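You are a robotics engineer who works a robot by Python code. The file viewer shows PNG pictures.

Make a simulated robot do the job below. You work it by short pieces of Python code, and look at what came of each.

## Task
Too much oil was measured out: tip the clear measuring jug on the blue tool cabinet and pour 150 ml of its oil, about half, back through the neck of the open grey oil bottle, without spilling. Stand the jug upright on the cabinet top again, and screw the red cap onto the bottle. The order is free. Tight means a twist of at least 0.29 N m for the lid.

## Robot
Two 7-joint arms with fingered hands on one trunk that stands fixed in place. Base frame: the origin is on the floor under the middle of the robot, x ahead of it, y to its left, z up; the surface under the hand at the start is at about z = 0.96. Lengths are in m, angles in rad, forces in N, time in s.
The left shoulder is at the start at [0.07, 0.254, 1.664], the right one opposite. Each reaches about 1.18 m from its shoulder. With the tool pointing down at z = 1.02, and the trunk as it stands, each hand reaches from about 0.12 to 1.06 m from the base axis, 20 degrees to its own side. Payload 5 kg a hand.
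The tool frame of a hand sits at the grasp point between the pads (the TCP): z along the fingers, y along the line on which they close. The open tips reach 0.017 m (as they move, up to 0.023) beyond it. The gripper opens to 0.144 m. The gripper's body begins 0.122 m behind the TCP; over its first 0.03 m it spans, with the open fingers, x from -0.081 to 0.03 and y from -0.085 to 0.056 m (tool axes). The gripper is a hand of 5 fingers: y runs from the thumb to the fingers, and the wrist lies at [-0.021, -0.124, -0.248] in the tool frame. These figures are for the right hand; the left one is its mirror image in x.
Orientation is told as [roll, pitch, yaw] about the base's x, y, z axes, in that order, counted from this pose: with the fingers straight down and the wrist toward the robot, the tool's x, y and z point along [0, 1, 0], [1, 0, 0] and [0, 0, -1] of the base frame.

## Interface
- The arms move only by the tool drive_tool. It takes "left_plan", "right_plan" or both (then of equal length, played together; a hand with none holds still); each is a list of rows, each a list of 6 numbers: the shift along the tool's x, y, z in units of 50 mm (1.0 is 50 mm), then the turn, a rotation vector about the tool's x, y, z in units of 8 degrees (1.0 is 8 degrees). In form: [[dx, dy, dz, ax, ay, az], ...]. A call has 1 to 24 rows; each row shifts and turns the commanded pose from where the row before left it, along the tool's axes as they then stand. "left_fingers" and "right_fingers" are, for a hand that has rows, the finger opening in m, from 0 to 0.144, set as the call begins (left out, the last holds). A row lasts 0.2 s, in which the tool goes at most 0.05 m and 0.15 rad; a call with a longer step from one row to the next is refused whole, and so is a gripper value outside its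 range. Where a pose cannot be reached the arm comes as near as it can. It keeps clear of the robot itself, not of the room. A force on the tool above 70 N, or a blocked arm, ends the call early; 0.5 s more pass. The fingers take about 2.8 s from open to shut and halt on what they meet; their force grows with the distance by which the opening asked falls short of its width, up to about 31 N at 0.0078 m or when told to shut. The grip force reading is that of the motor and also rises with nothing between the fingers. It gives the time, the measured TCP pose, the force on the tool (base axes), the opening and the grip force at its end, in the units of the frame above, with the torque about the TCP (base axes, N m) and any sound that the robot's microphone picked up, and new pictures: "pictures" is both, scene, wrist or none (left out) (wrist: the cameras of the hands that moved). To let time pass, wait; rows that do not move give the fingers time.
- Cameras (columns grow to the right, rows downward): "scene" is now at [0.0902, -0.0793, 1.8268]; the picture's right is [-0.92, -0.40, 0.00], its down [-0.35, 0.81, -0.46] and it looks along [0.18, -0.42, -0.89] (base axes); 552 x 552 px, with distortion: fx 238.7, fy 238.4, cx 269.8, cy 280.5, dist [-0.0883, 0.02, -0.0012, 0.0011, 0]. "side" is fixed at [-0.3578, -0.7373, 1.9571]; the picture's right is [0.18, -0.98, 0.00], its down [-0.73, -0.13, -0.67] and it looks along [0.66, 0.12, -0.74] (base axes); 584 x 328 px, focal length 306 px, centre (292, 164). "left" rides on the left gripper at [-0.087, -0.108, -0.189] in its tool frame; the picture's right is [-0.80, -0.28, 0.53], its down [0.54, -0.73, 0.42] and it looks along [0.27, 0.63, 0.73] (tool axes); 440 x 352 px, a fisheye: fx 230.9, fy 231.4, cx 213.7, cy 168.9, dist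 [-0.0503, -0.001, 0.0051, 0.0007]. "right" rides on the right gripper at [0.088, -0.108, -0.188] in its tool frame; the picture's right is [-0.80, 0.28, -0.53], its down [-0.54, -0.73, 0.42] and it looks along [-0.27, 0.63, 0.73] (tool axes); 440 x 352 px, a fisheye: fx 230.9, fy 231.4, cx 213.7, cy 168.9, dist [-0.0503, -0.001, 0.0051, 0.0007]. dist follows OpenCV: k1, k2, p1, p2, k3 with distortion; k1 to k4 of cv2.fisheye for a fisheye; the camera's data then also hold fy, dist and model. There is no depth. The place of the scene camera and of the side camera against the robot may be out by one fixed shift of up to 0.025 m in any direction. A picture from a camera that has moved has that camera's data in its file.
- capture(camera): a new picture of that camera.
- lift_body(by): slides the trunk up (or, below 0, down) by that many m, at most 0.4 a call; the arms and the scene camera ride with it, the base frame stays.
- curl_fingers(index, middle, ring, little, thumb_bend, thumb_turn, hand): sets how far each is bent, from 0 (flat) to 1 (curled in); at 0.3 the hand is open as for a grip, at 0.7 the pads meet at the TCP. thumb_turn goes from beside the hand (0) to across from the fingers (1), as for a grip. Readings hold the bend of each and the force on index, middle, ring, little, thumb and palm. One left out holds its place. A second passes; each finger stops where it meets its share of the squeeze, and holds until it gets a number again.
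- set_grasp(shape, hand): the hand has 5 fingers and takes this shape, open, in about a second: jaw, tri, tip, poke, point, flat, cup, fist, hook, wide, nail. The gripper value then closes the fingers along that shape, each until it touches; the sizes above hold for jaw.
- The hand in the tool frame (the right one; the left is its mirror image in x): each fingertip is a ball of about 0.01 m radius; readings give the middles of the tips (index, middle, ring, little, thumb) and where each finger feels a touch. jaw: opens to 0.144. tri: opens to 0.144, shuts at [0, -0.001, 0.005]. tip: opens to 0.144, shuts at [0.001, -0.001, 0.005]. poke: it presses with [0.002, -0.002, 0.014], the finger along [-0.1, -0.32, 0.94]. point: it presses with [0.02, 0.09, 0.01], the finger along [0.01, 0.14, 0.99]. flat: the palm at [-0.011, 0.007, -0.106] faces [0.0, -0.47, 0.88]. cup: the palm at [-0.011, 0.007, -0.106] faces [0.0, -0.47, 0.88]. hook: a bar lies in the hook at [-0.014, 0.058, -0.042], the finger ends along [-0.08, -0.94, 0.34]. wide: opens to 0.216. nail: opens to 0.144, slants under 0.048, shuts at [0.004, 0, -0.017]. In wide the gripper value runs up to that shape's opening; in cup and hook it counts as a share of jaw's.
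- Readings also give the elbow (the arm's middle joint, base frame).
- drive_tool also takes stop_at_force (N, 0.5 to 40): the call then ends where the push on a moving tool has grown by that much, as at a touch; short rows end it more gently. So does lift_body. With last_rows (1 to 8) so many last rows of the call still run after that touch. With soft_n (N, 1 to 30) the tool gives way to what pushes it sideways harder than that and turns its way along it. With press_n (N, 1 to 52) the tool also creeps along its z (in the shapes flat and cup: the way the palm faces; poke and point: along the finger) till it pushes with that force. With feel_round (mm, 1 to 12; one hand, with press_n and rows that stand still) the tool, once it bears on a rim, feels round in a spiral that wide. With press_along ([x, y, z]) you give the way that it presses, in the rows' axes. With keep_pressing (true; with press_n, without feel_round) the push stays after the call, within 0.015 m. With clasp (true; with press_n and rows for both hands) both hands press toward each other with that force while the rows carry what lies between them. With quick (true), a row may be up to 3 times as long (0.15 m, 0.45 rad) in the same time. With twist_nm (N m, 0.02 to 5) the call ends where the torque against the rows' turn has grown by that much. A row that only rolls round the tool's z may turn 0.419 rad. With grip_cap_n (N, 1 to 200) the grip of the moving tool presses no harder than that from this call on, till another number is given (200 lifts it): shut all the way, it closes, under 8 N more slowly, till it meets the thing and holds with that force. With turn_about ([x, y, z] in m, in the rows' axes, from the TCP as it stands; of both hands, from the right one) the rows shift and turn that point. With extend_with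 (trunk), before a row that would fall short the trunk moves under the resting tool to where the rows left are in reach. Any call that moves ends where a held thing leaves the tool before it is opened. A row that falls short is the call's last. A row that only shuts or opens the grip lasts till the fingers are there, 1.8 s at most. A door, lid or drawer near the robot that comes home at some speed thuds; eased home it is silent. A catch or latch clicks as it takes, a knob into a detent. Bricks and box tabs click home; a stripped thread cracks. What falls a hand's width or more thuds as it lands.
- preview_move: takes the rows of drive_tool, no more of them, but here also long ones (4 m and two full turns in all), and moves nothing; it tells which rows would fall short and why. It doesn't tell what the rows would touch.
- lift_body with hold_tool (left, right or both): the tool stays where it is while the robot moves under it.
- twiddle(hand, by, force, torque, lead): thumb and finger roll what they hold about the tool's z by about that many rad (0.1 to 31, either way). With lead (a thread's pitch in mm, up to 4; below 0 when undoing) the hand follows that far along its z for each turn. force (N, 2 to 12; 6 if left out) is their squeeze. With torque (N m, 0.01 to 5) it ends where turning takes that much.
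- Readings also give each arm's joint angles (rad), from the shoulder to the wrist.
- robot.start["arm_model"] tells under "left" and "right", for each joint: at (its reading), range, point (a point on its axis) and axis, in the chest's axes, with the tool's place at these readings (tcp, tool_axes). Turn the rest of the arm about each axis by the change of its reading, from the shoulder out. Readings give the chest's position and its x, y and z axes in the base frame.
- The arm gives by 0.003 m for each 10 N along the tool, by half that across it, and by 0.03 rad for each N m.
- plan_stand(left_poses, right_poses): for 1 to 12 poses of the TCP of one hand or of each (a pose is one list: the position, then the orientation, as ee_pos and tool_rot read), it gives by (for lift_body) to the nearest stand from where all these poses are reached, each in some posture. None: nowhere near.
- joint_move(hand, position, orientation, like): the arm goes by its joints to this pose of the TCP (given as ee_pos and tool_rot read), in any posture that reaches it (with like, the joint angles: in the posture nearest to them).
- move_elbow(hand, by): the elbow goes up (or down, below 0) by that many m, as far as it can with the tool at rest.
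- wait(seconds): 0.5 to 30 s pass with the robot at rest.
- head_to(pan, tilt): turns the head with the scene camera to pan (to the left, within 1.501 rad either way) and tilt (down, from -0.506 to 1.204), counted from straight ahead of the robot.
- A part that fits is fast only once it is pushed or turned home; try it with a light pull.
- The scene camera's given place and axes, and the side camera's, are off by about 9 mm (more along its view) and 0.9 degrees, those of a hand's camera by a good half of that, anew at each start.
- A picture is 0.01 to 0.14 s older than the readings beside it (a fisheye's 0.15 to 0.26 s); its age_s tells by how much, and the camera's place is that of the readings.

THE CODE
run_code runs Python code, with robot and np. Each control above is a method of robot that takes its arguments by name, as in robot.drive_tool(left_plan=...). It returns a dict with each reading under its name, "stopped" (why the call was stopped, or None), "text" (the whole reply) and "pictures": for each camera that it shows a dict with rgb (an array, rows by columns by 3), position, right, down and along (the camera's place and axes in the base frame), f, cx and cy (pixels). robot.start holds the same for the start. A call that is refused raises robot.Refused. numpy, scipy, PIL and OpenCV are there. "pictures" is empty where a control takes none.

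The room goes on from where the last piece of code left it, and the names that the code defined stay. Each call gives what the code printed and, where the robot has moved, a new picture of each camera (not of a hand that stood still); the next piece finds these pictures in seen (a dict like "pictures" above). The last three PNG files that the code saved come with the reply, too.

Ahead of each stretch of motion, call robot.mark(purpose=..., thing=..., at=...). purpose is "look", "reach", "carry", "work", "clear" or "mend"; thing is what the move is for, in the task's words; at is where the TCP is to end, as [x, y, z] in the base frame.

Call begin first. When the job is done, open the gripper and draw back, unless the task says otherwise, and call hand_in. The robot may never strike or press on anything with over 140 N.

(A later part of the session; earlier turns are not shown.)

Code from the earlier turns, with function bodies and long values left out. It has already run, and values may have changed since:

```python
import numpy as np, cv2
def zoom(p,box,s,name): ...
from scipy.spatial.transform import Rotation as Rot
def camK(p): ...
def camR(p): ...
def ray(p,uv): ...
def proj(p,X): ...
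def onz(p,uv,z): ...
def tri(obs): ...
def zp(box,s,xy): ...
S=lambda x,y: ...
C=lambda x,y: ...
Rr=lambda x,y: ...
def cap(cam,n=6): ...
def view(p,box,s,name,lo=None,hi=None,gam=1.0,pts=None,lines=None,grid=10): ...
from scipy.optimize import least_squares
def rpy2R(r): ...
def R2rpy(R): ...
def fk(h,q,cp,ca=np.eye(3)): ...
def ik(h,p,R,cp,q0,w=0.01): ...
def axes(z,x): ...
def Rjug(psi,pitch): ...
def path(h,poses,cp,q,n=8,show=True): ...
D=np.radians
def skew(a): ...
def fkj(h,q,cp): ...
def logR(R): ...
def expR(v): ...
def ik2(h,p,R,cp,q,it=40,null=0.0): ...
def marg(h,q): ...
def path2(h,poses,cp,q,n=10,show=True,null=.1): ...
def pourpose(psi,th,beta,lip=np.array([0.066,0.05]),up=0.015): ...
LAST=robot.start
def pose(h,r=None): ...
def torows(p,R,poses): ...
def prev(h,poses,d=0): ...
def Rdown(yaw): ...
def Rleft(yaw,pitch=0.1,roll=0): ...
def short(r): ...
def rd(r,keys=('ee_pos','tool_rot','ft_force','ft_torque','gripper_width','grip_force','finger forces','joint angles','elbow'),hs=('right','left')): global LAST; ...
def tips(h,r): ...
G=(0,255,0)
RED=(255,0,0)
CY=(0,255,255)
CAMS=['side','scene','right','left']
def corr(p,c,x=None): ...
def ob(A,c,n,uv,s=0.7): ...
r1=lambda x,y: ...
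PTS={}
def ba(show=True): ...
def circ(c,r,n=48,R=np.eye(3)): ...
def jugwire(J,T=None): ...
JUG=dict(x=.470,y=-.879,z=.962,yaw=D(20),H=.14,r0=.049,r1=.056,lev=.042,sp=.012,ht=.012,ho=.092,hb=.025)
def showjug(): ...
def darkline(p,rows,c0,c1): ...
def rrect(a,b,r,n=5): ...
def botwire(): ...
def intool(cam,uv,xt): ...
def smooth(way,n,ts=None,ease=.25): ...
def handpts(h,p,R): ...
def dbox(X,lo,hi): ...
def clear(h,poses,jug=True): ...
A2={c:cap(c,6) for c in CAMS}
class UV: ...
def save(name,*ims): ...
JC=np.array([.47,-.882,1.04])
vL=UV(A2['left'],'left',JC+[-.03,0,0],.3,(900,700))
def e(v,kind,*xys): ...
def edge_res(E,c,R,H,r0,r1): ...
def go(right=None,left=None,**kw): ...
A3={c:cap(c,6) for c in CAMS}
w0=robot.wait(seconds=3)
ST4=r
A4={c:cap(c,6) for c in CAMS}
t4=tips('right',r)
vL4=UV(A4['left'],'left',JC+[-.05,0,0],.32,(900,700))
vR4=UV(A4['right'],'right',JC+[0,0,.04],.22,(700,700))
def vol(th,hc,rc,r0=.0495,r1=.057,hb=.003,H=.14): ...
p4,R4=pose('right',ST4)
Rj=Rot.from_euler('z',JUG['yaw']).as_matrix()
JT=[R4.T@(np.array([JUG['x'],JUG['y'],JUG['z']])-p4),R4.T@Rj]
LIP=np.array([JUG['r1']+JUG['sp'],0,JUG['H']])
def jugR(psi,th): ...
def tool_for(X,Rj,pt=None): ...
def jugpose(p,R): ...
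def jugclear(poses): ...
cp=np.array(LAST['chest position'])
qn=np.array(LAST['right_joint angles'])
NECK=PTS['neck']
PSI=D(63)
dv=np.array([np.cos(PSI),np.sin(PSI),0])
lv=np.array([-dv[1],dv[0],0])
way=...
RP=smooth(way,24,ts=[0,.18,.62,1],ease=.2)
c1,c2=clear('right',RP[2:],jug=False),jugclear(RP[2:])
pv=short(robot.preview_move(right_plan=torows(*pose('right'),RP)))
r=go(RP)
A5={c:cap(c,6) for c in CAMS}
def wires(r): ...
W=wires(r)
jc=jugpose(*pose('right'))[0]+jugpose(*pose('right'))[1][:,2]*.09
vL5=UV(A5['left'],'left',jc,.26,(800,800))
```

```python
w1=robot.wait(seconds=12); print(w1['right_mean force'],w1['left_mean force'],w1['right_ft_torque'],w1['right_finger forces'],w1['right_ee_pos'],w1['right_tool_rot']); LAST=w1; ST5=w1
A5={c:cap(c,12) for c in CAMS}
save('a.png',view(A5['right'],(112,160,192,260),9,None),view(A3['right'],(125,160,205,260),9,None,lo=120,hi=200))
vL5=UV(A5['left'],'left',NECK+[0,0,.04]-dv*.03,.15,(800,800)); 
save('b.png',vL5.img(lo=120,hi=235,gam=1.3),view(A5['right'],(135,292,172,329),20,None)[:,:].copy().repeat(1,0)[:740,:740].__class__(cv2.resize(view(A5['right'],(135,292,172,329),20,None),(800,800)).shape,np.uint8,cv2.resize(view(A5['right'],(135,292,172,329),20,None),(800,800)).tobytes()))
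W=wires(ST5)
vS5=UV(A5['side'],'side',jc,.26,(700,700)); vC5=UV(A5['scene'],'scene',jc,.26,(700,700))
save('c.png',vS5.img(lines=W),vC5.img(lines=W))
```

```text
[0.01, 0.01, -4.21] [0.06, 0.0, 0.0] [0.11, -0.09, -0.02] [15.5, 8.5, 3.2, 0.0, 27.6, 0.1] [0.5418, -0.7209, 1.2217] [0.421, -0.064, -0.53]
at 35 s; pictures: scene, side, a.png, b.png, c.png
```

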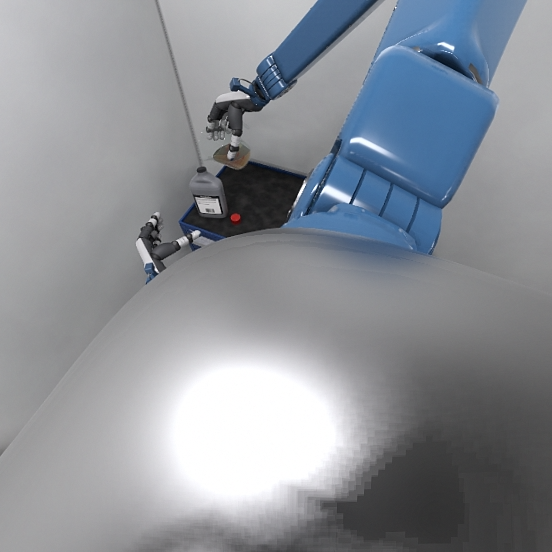

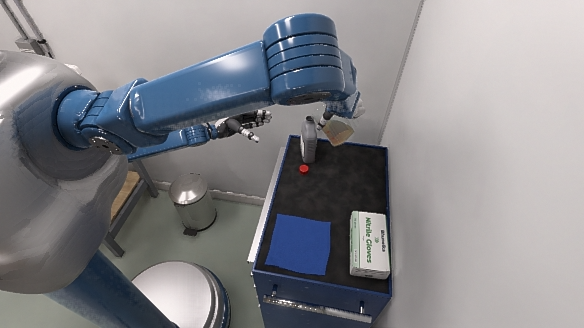

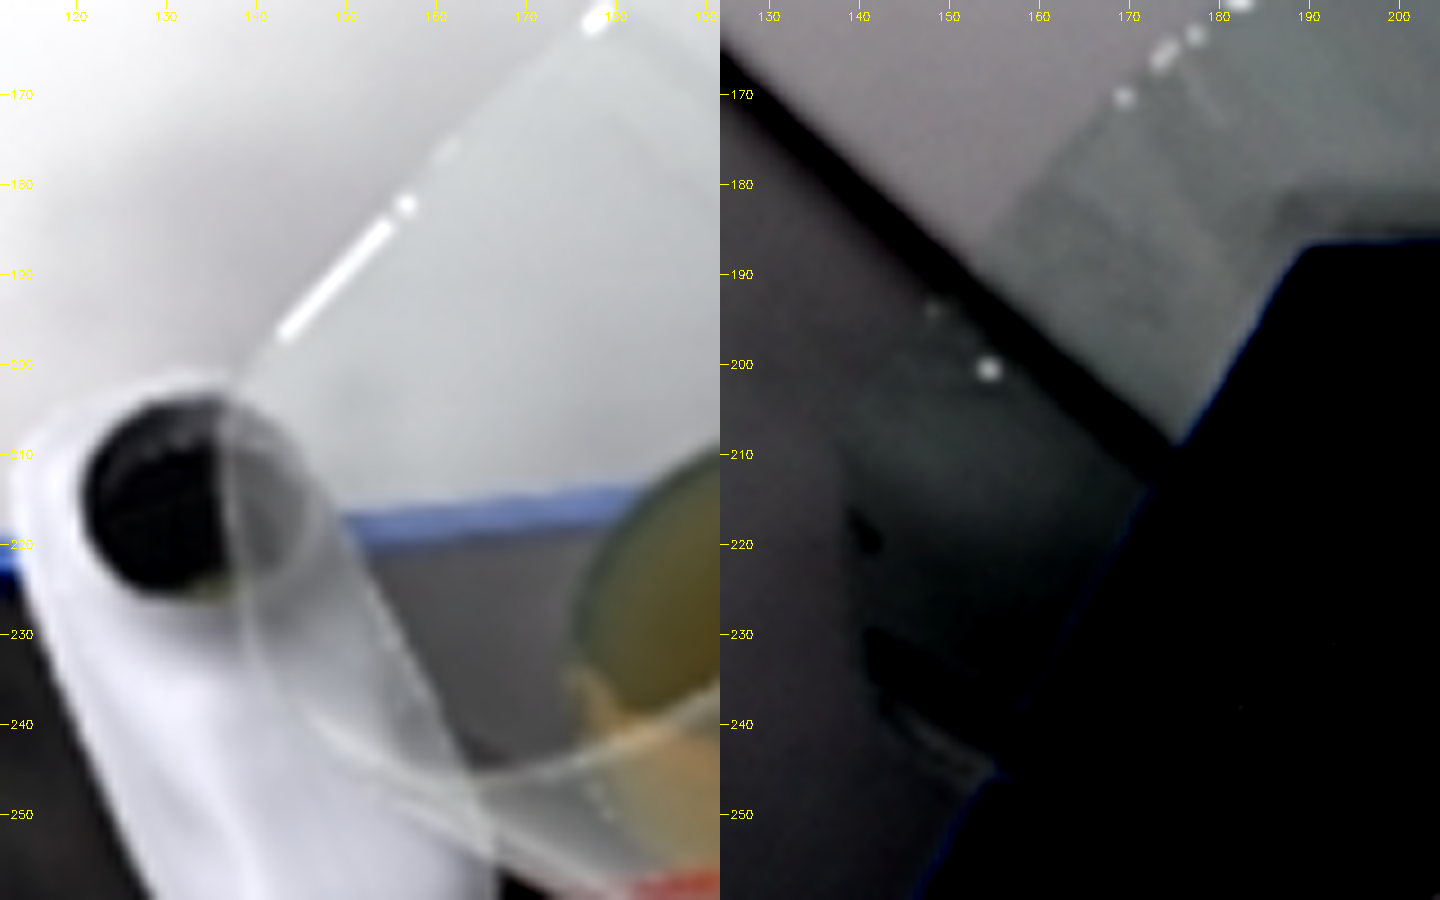

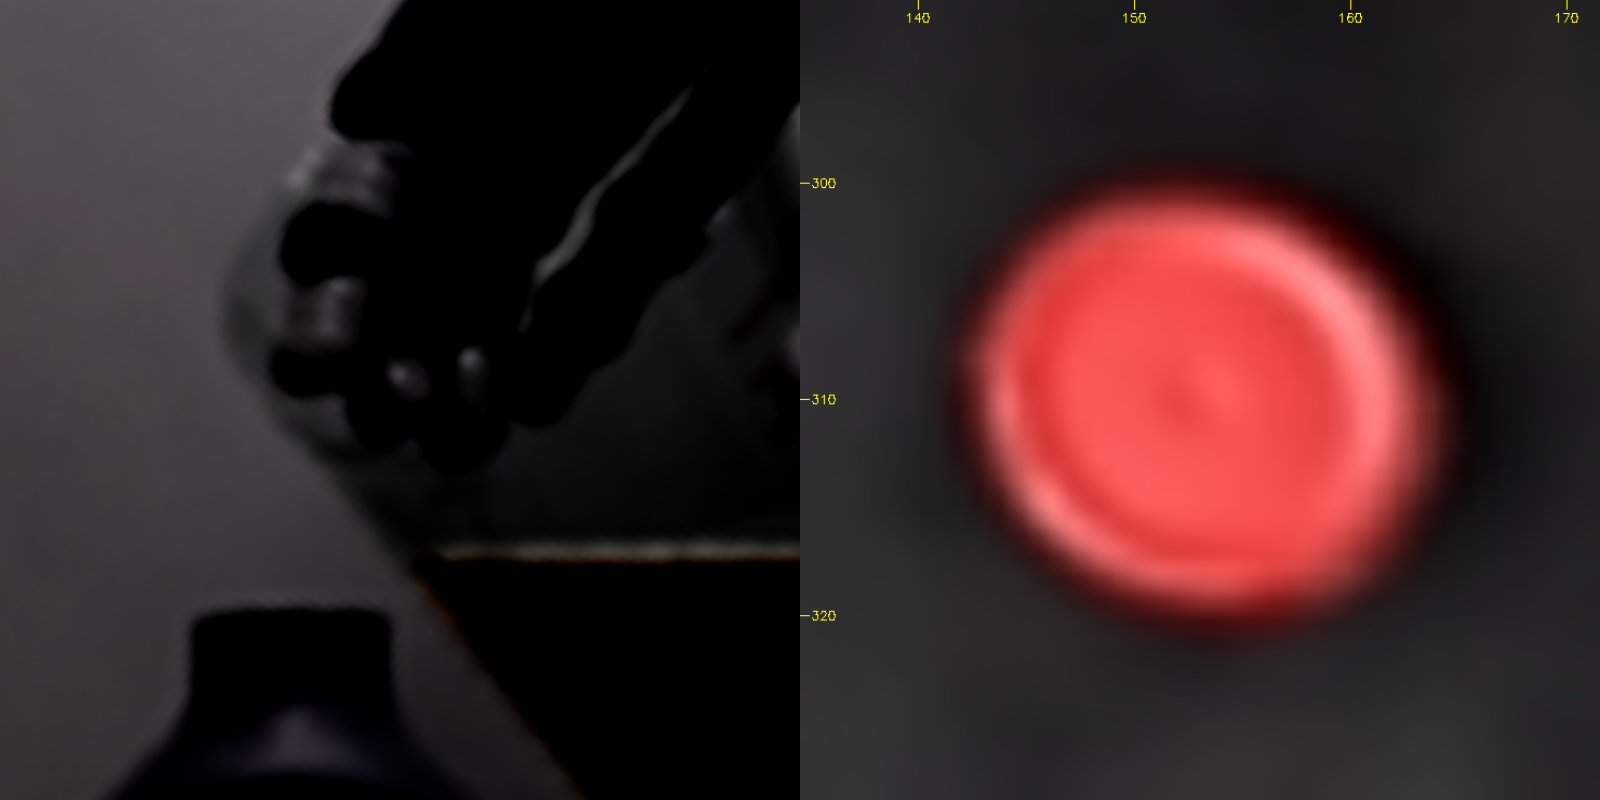

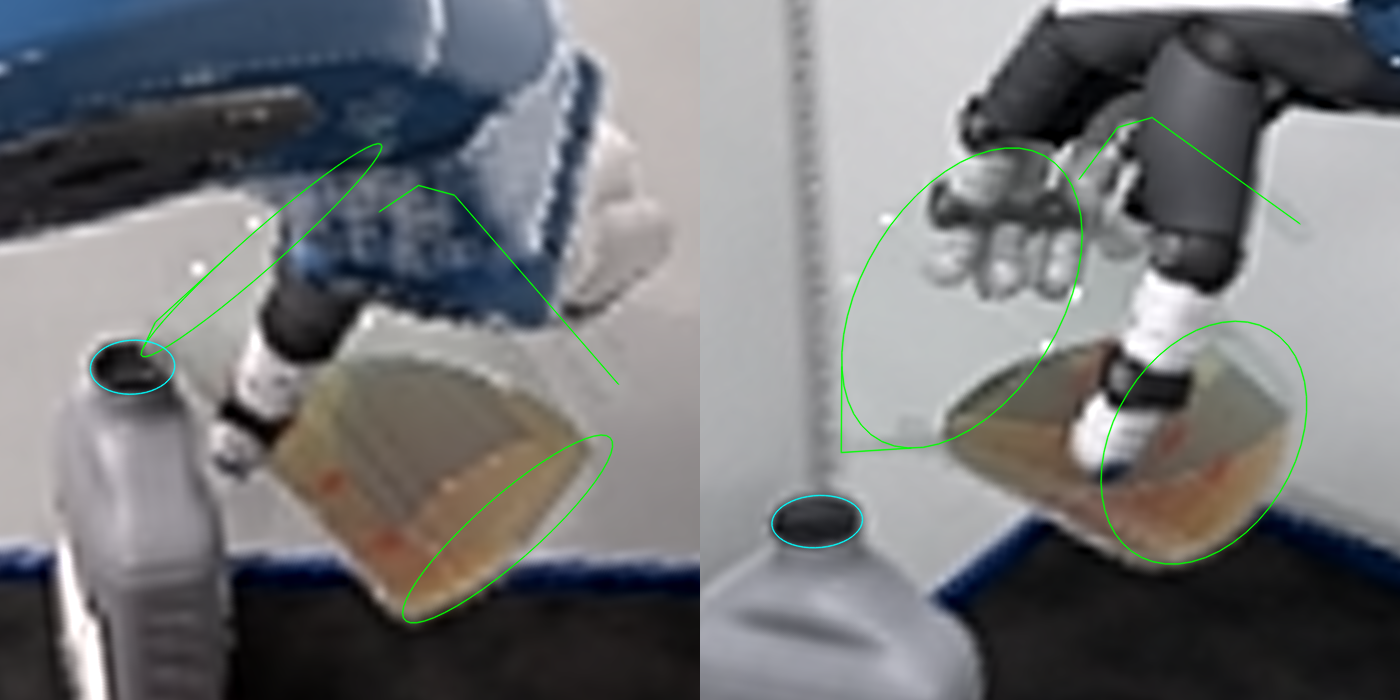

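```python
ob(A5,'right','neck',(133.2,214.9),.4); ob(A5,'right','cap',(152.7,309.8),.5)
ba(); NECK=PTS['neck']
def chroma(p):
    q=dict(p); f=p['f32']; c=(f[...,1]-f[...,0])/(f.mean(2)+10)*400+128; q['f32']=np.repeat(cv2.GaussianBlur(c,(0,0),.6)[...,None],3,2); return q
vL5=UV(A5['left'],'left',jc,.2,(800,800)); vL5c=UV(chroma(A5['left']),'left',jc,.2,(800,800))
save('a.png',vL5.img(lo=20,hi=175,gam=1.5),vL5c.img(lo=110,hi=145))
save('b.png',view(A5['right'],(130,135,250,255),7,None,lo=60,hi=190),view(chroma(A5['right']),(130,135,250,255),7,None,lo=120,hi=150))
vC5=UV(A5['scene'],'scene',jc,.2,(700,700)); vC5c=UV(chroma(A5['scene']),'scene',jc,.2,(700,700))
save('c.png',vC5.img(lo=100,hi=170),vC5c.img(lo=122,hi=145))
```

```text
side [ 0.0024 -0.0019 -0.0077] [-0.5881 -0.1447 -0.0057]
scene [ 0.0035 -0.0107 -0.0132] [ 0.448  -0.3311 -0.0724]
right [ 0.0026 -0.0029 -0.0074] [-0.4012  0.1489  0.0254]
left [-0.0012  0.0033  0.0077] [ 0.0506 -0.2324  0.5464]
cap [ 0.4777 -0.6355  0.9829] [0.0017 0.0015 0.0024]
cla [ 0.2447 -0.5691  0.9712] [0.002  0.0021 0.0053]
clb [ 0.2457 -0.7726  0.973 ] [0.0021 0.0029 0.0047]
hb [ 0.3814 -0.9078  0.9934] [0.0027 0.0043 0.0044]
k1 [ 0.6833 -0.5371  0.9693] [0.0044 0.0023 0.0056]
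k2 [ 0.6794 -0.9872  0.9732] [0.0059 0.0038 0.0048]
l_bn [ 0.5293 -0.628   0.9862] [0.0046 0.0046 0.0092]
l_tf [ 0.6199 -0.5955  1.0826] [0.0023 0.0031 0.0024]
l_tn [ 0.5273 -0.6282  1.0823] [0.0021 0.0034 0.0023]
neck [ 0.5818 -0.6375  1.1716] [0.0018 0.0015 0.0017]
spout [ 0.5366 -0.859   1.1069] [0.0027 0.0036 0.0026]
[('right', 'neck', [-0.3, 0.9]), ('left', 'cap', [-0.0, -1.5])]
at 35 s; pictures: a.png, b.png, c.png
```

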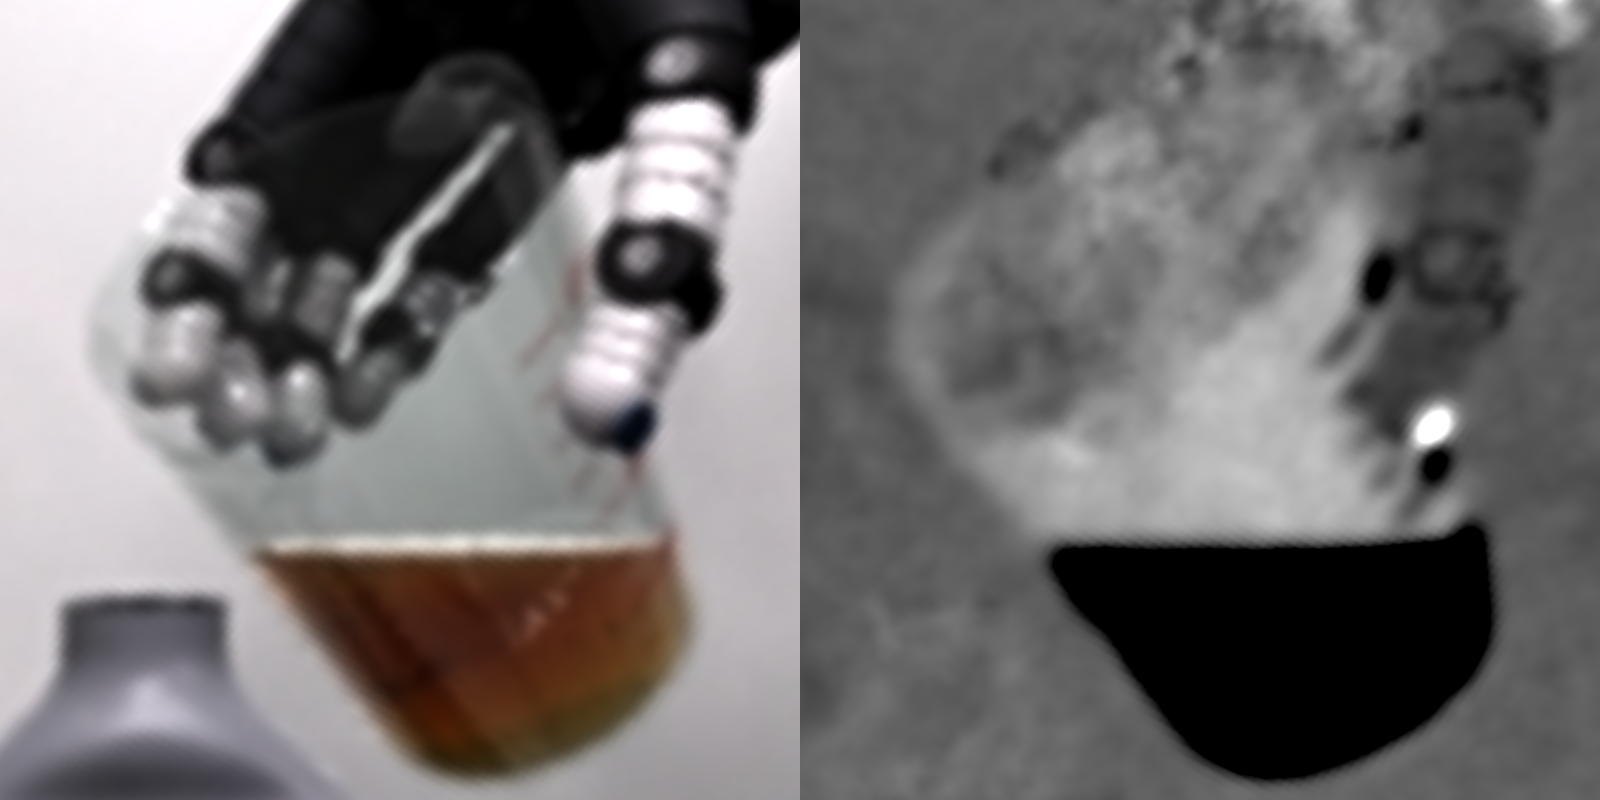

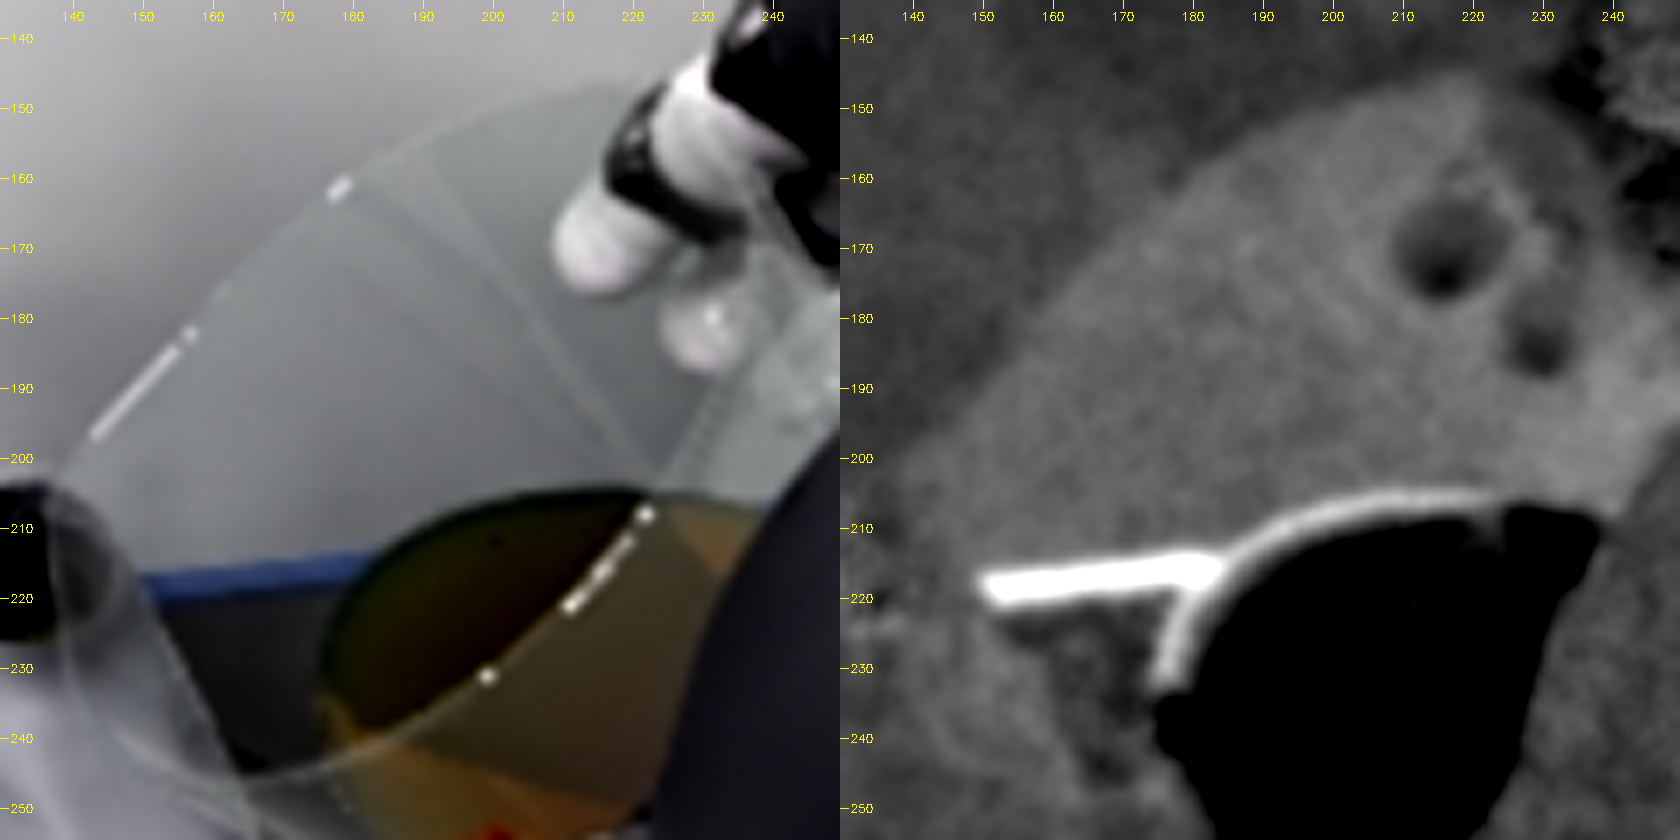

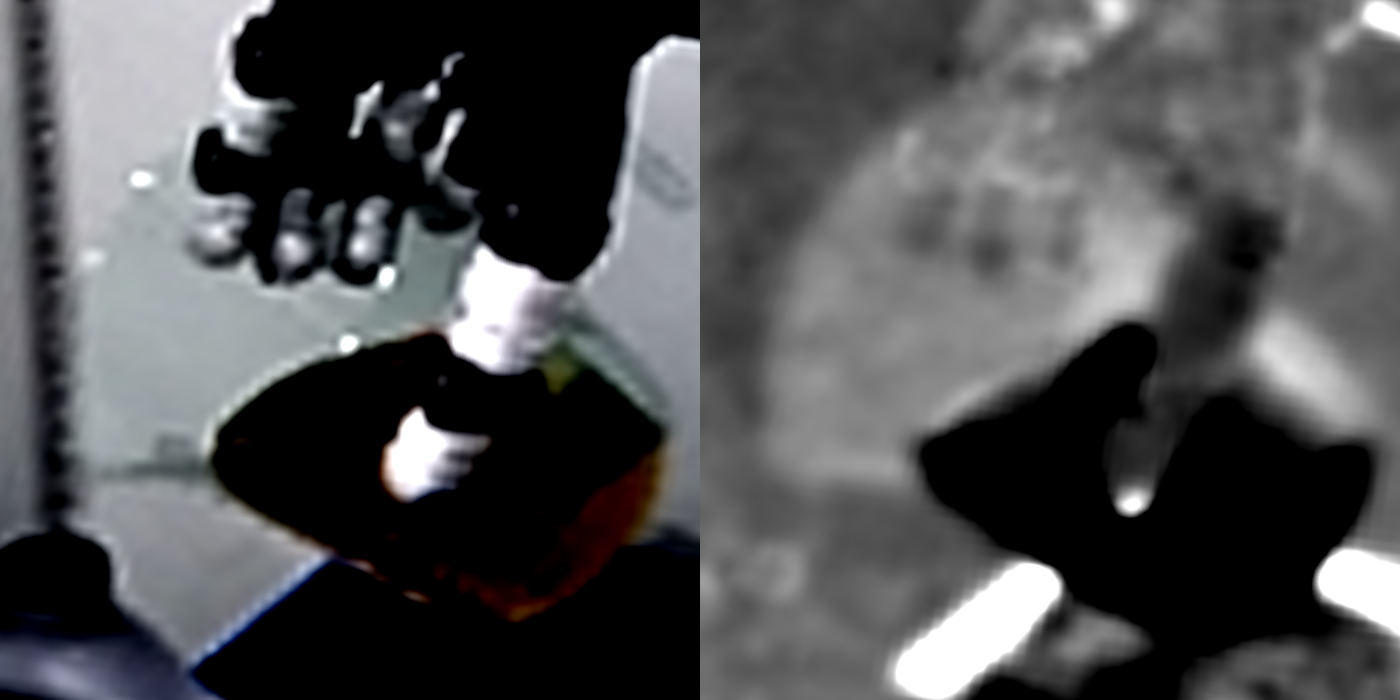

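```python
class Raw:
    def __init__(s,p,cam): s.raw=p; s.cam=cam
    def px(s,xy): return np.array(xy,float)
E=[]
e(Raw(A5['right'],'right'),'rim',(136.3,210),(136.8,204.8),(143,196),(156,181.5),(177,161),(190,153.5),(205,147.7),(215,146.3),(137,220),(139.5,231),(145,240),(153,244.5),(165,246),(180,242),(199,231.5),(211,221.5),(222,208),(234,186))
e(vL5,'rim',(88,330),(102,272),(152,215),(300,120),(375,94),(428,314),(465,292)); e(vL5,'wall',(260,570),(385,735),(688,600),(660,510)); e(vL5,'bot',(490,783),(600,742),(680,670))
e(vC5,'rim',(141,180),(93,257),(349,344),(387,276),(74,440),(76,350),(110,472))
e(vS5,'rim',(197,268),(253,223)); e(vS5,'bot',(413,625)); e(vS5,'wall',(300,510),(375,595))
PH=np.linspace(-np.pi,np.pi,2881)
def rimpts(H,r1,sp,w,pw=1.):
    rr=r1+sp*np.exp(-np.abs(PH/w)**(2*pw)); return np.c_[rr*np.cos(PH),rr*np.sin(PH),H+0*PH]
def eres(E,c,R,H,r0,r1,sp,w,pw=1.):
    out=[]; RIM=rimpts(H,r1,sp,w,pw); BO=rimpts(0,r0-.001,0,1)
    for raw,cam,kind,uv in E:
        p=corr(raw,cam); o=R.T@(p['position']-c); d=R.T@ray(p,uv)
        if kind=='wall':
            t=-(o[:2]@d[:2])/(d[:2]@d[:2]); X=o+t*d; out.append((np.hypot(*X[:2])-(r0+(r1-.001-r0)*X[2]/H))/t*p['f'])
        else:
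            Q=RIM if kind=='rim' else BO; C_=Q-o; t=C_@d; dist=np.linalg.norm(C_-np.outer(t,d),axis=1)/t; i=min(np.argmin(dist),len(Q)-2)
            n=np.cross(Q[i+1]-Q[i],d); n/=np.linalg.norm(n); out.append(C_[i]@n/t[i]*p['f'])
    return np.array(out)
c0,Rj0=jugpose(*pose('right',ST5)); mid=c0+Rj0[:,2]*.14
def unpack(x): R=Rj0@expR(x[3:6]); return mid+x[:3]-R[:,2]*x[6],R
def f(x):
    c,R=unpack(x); return np.r_[eres(E,c,R,*x[6:])/.5,x[:3]/.005,x[3:6]/.06,(x[6]-.1404)/.003,(x[7]-.0516)/.002,(x[11]-1)/.3]
s=least_squares(f,np.r_[np.zeros(6),.1404,.0516,.0589,.0125,.35,1.],diff_step=None,x_scale=.01,loss='soft_l1'); x=s.x
sd=np.sqrt(np.diag(np.linalg.inv(s.jac.T@s.jac)))
print(x,sd,np.degrees(x[3:6]),np.round(s.fun[:len(E)]*.5,1),sep='\n')
cj,Rj=unpack(x); SH=x[6:].copy()
lip=cj+Rj@[SH[2]+SH[3],0,SH[0]]; print('lip-neck fwd,left,up mm',np.round(np.array([(lip-NECK)@dv,(lip-NECK)@lv,(lip-NECK)[2]])*1e3,1),'ypr',Rot.from_matrix(Rj).as_euler('ZYX',degrees=True))
def wires2(cj,Rj): return [(rimpts(SH[0],*SH[2:])[::20]@Rj.T+cj,G),(circ([0,0,0],SH[1])@Rj.T+cj,G),(np.array([[-.058,0,.127],[-.082,0,.127],[-.092,0,.117],[-.092,0,.028]])@Rj.T+cj,G),(circ(NECK,.0165),CY)]
W=wires2(cj,Rj)
save('a.png',vL5.img(lo=20,hi=175,gam=1.2,lines=W,pts=[(lip,RED)]),view(corr(A5['right'],'right'),(115,140,229,254),7,None,lines=W,pts=[(lip,RED)])[np.r_[0:798,797,797]])
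```

```text
[-0.0014 -0.0017  0.0039 -0.0128 -0.0728  0.0463  0.1443  0.0473  0.0579  0.0108  0.3064  0.8666]
[0.0006 0.0004 0.0007 0.0071 0.0068 0.0315 0.0019 0.001  0.0005 0.0016 0.0518 0.2225]
[-0.7307 -4.1695  2.6533]
[-0.3  0.2 -0.3 -0.4  0.2 -0.3 -0.4 -0.4  0.2 -0.1 -0.2 -0.2  0.2  0.1  0.3  0.5 -0.1 -0.4  1.   1.6  1.2  1.1  1.2 -1.  -0.4 -0.  -0.4 -0.5 -0.3
  0.2 -0.5  0.5  0.3  0.5 -0.1 -0.1  0.2  0.2  0.3 -0.1 -0.3  0.7  0.3  0.7]
lip-neck fwd,left,up mm [-10.7   1.8  34.6] ypr [66.6157 43.7189  2.0157]
at 35 s; pictures: a.png
```

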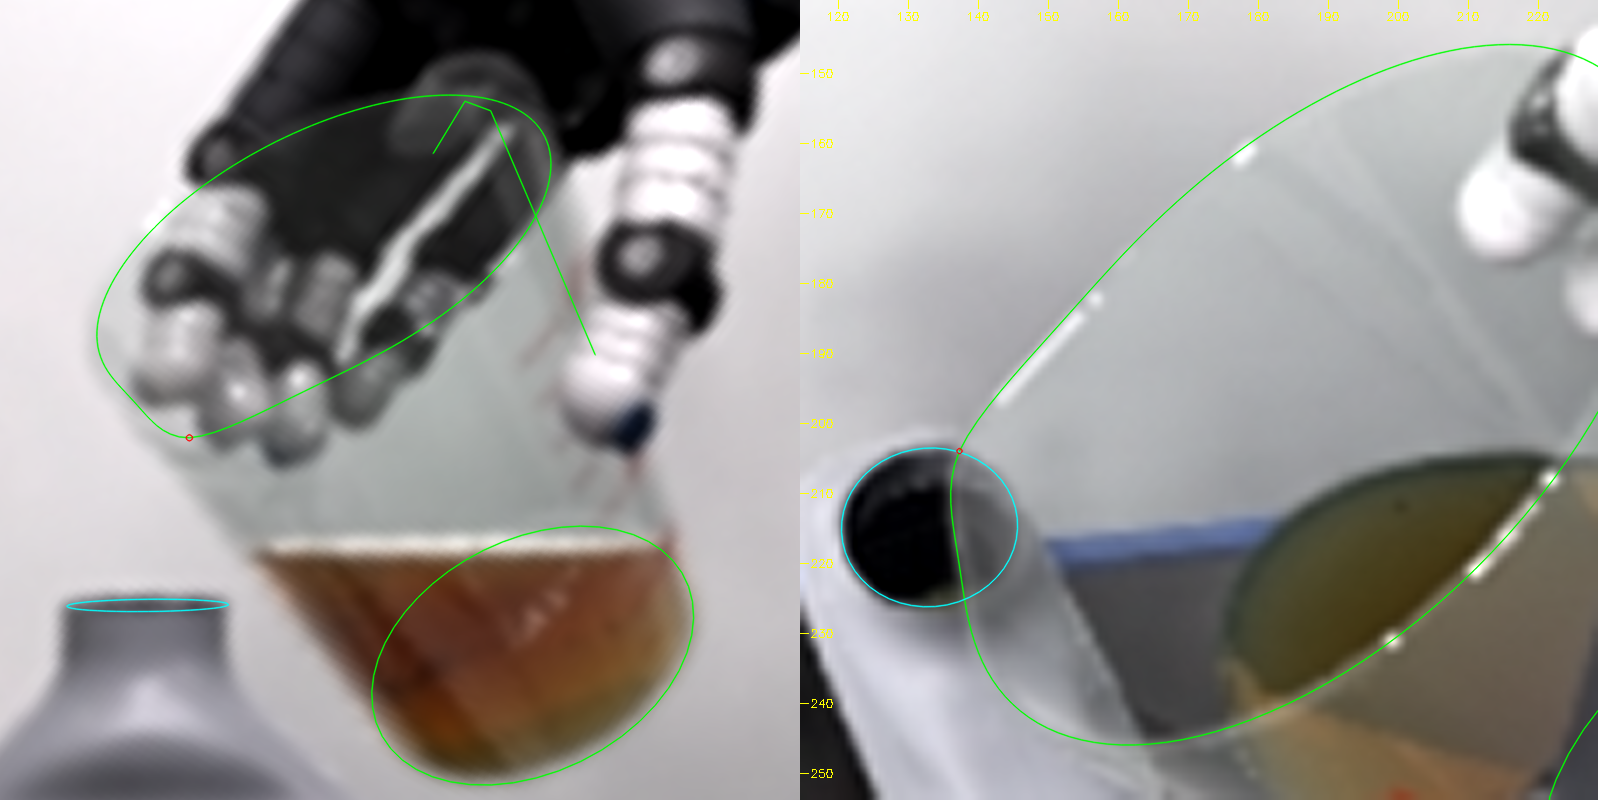

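```python
w2=robot.wait(seconds=5); print(w2['right_mean force'],w2['right_ft_torque'],w2['right_finger forces'],w2['right_fingertips'],w2['right_touch']); LAST=w2
B5={c:cap(c,12) for c in ('right','left')}
def redc(p,box=(178,248,208,263)):
    f=p['f32'][box[1]:box[3],box[0]:box[2]]; w=np.clip((f[...,0]-f[...,1])/(f.sum(2)+1)-.08,0,None); gy,gx=np.mgrid[box[1]:box[3],box[0]:box[2]]
    return np.array([(w*gx).sum(),(w*gy).sum()])/w.sum()
print([redc(A['right']) for A in (A3,A4,A5,B5)])
def shift(a,b,box):
    A_=a['f32'].mean(2).astype(np.float32); B_=b['f32'].mean(2).astype(np.float32); m=np.zeros(A_.shape,np.uint8); m[box[1]:box[3],box[0]:box[2]]=1
    M=np.eye(2,3,dtype=np.float32); cc,M=cv2.findTransformECC(A_,B_,M,cv2.MOTION_TRANSLATION,(3,100,1e-6),m,1); return np.round(M[:,2],2),round(cc,3)
bot=proj(corr(A5['left'],'left'),cj); print(bot)
bx=(int(bot[0])-25,int(bot[1])-20,int(bot[0])+10,int(bot[1])+25)
print('left cam jug bottom',shift(A5['left'],B5['left'],bx),'right cam mark',shift(A5['right'],B5['right'],(178,250,205,259)))
d1=dict(A5['right']); d1['f32']=B5['right']['f32']-A5['right']['f32']; d2=dict(A5['left']); d2['f32']=B5['left']['f32']-A5['left']['f32']
save('a.png',view(d1,(115,130,295,310),4,None,lo=-12,hi=12,grid=20),view(d2,(260,150,440,330),4,None,lo=-12,hi=12,grid=20))
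save('b.png',view(A4['right'],(130,135,250,275),6,None,lo=40,hi=190),view(B5['right'],(130,135,250,275),6,None,lo=40,hi=190))
```

```text
[0.02, 0.01, -4.22] [0.1, -0.01, 0.0] [15.3, 8.7, 3.7, 0.0, 28.2, 0.0] [[0.008, 0.0659, 0.006], [-0.0169, 0.0642, 0.0059], [-0.0389, 0.0622, 0.001], [-0.0607, 0.063, -0.0196], [-0.0004, -0.0617, 0.0044]] [[0.0084, 0.0588, 0.0049], [-0.0154, 0.0573, 0.0058], [-0.0383, 0.0547, 0.0007], None, [-0.0002, -0.0545, 0.0016]]
[array([190.3772, 255.9505]), array([189.4072, 255.7012]), array([195.5424, 256.1051]), array([195.3106, 256.0587])]
[336.3346 250.6942]
Traceback (most recent call last):
  File "code26", line 13, in <module>
    print('left cam jug bottom',shift(A5['left'],B5['left'],bx),'right cam mark',shift(A5['right'],B5['right'],(178,250,205,259)))
                                                                                 ~~~~~^^^^^^^^^^^^^^^^^^^^^^^^^^^^^^^^^^^^^^^^^^^
  File "code26", line 10, in shift
    M=np.eye(2,3,dtype=np.float32); cc,M=cv2.findTransformECC(A_,B_,M,cv2.MOTION_TRANSLATION,(3,100,1e-6),m,1); return np.round(M[:,2],2),round(cc,3)
                                         ~~~~~~~~~~~~~~~~~~~~^^^^^^^^^^^^^^^^^^^^^^^^^^^^^^^^^^^^^^^^^^^^^^^^^
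cv2.error: OpenCV(4.12.0) /io/opencv/modules/video/src/ecc.cpp:589: error: (-7:Iterations do not converge) The algorithm stopped before its convergence. The correlation is going to be minimized. Images may be uncorrelated or non-overlapped in function 'findTransformECC'
at 40 s; pictures: scene, side
```

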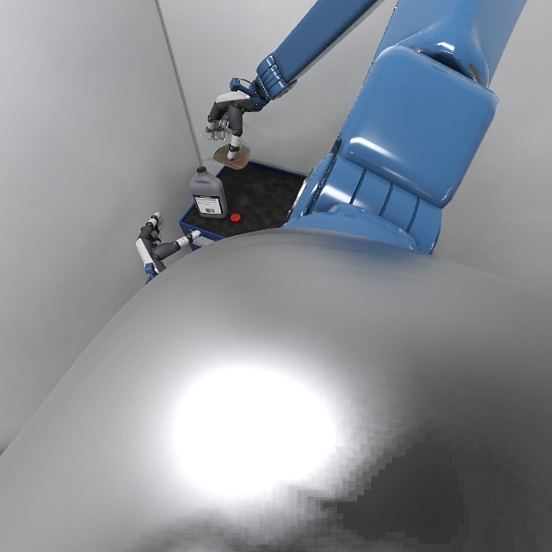

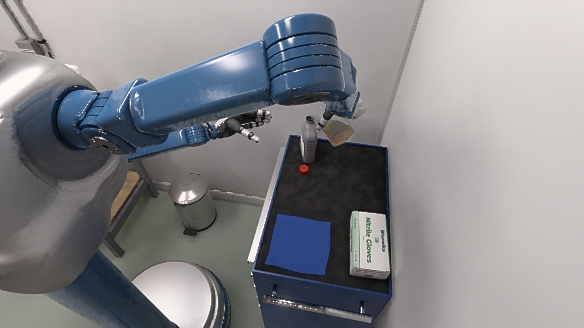

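```python
def shift(a,b,box):
    A_=cv2.GaussianBlur(a['f32'].mean(2),(0,0),1); B_=cv2.GaussianBlur(b['f32'].mean(2),(0,0),1); gy,gx=np.gradient((A_+B_)/2); s=np.s_[box[1]:box[3],box[0]:box[2]]
    M=np.c_[gx[s].ravel(),gy[s].ravel(),A_[s].ravel(),np.ones(A_[s].size)]; return np.round(-np.linalg.lstsq(M,(B_-A_)[s].ravel(),rcond=None)[0][:2],2)
print('left cam jug bottom',shift(A5['left'],B5['left'],bx),'right cam mark',shift(A5['right'],B5['right'],(178,250,205,259)),'near rim',shift(A5['right'],B5['right'],(150,236,175,252)))
d1=dict(A5['right']); d1['f32']=B5['right']['f32']-A5['right']['f32']; d2=dict(A5['left']); d2['f32']=B5['left']['f32']-A5['left']['f32']
save('a.png',view(d1,(115,130,295,310),4,None,lo=-12,hi=12,grid=20),view(d2,(260,150,440,330),4,None,lo=-12,hi=12,grid=20))
save('b.png',view(A4['right'],(130,135,250,275),6,None,lo=40,hi=190),view(B5['right'],(130,135,250,275),6,None,lo=40,hi=190))
```

```text
left cam jug bottom [-0.02  0.12] right cam mark [-0.05 -0.23] near rim [-0.2  -0.24]
at 40 s; pictures: a.png, b.png
```

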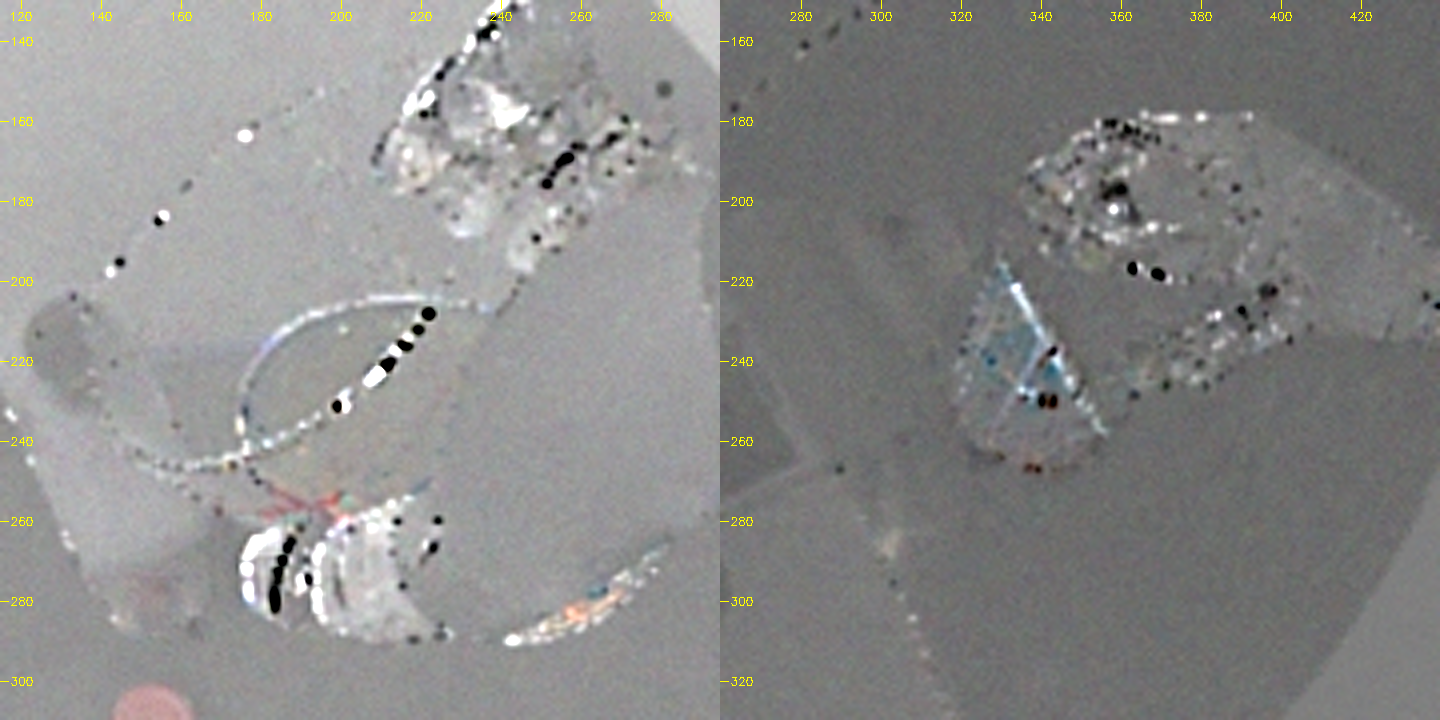

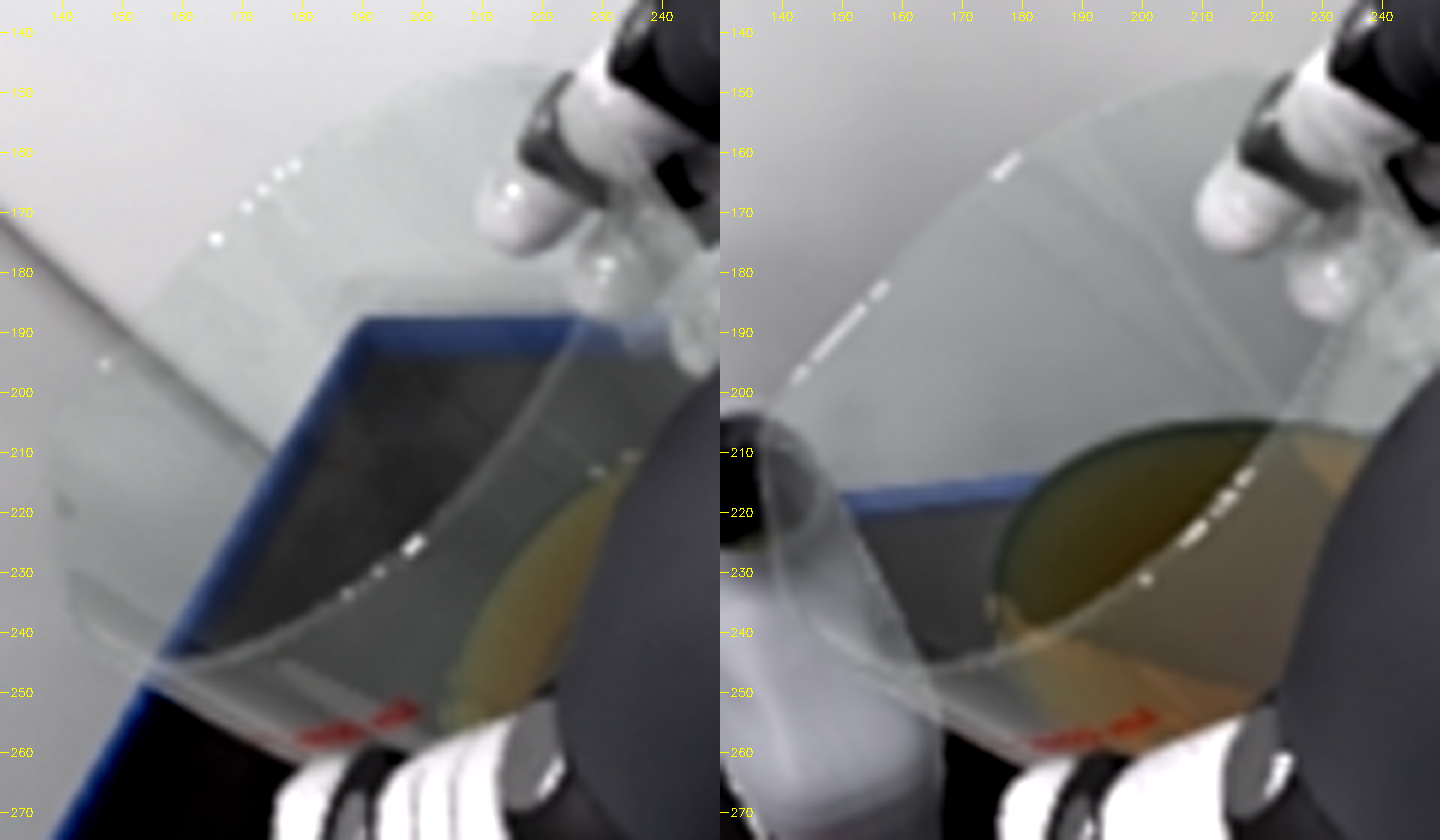

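```python
p5,R5=pose('right',w2)
JT=[R5.T@(cj-p5),R5.T@Rj]; LIP=np.array([SH[2]+SH[3]-.001,0,SH[0]])
def oilring(cj,Rj,zl,r0=SH[1]-.0015,r1=SH[2]-.002):
    ph=np.linspace(-np.pi,np.pi,181); out=[]
    for a in ph:
        u=np.array([np.cos(a),np.sin(a),0]); b=cj+Rj@(u*r0); t=Rj@(u*(r1-r0)+[0,0,SH[0]]); s=(zl-b[2])/t[2]
        if s>0: out.append(b+s*t)
    return np.array(out)
def volz(cj,Rj,zl,r0=SH[1]-.0015,r1=SH[2]-.002,hb=.003):
    H=SH[0]; z=np.linspace(hb,H,800); r=r0+(r1-r0)*z/H; up=Rj[2]; s=np.hypot(up[0],up[1]); x0=np.clip((cj[2]+up[2]*z-zl)/max(s,1e-6)/r,-1,1)
    return np.trapezoid(r*r*(np.arccos(x0)-x0*np.sqrt(1-x0*x0)),z)*1e6
Ls=[(oilring(cj,Rj,z),c) for z,c in ((1.180,G),(1.184,CY))]
print([ (z,round(volz(cj,Rj,z))) for z in (1.178,1.180,1.182,1.184,1.186)], 'lip z',lip[2])
save('a.png',vL5.img(lo=20,hi=175,gam=1.2,lines=Ls),view(corr(B5['right'],'right'),(135,160,249,274),7,None,lines=Ls)[np.r_[0:798,797,797]])
# graduations in the left picture of the standing jug
pl=corr(A2['left'],'left'); c_=np.array([JUG['x'],JUG['y']])
def onwall(xy):
    d=ray(pl,vL.px(xy)); o=pl['position']; t=np.linspace(.45,.75,3000); X=o+np.outer(t,d); i=np.argmax(np.linalg.norm(X[:,:2]-c_,axis=1)<np.interp(X[:,2],[.965,1.107],[.049,.058])); return X[i,2]-.965
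print({k:round(onwall((378,y)),4) for k,y in (('1000',246),('875',280),('750',325),('625',368),('500',415),('375',460),('250',508),('125',552),('oil',488),('bottom',607))})
print({k:round(onwall(xy),4) for k,xy in (('1000',(450,238)),('750',(450,319)),('500',(448,408)),('250',(446,501)))})
```

```text
[(1.178, 269), (1.18, 289), (1.182, 310), (1.184, 331), (1.186, 352)] lip z 1.206239336618922
{'1000': np.float64(0.1157), '875': np.float64(0.1053), '750': np.float64(0.0913), '625': np.float64(0.0777), '500': np.float64(0.0626), '375': np.float64(0.0479), '250': np.float64(0.032), '125': np.float64(0.0172), 'oil': np.float64(0.0387), 'bottom': np.float64(-0.0016)}
{'1000': np.float64(0.1167), '750': np.float64(0.0913), '500': np.float64(0.0628), '250': np.float64(0.0319)}
at 40 s; pictures: a.png
```

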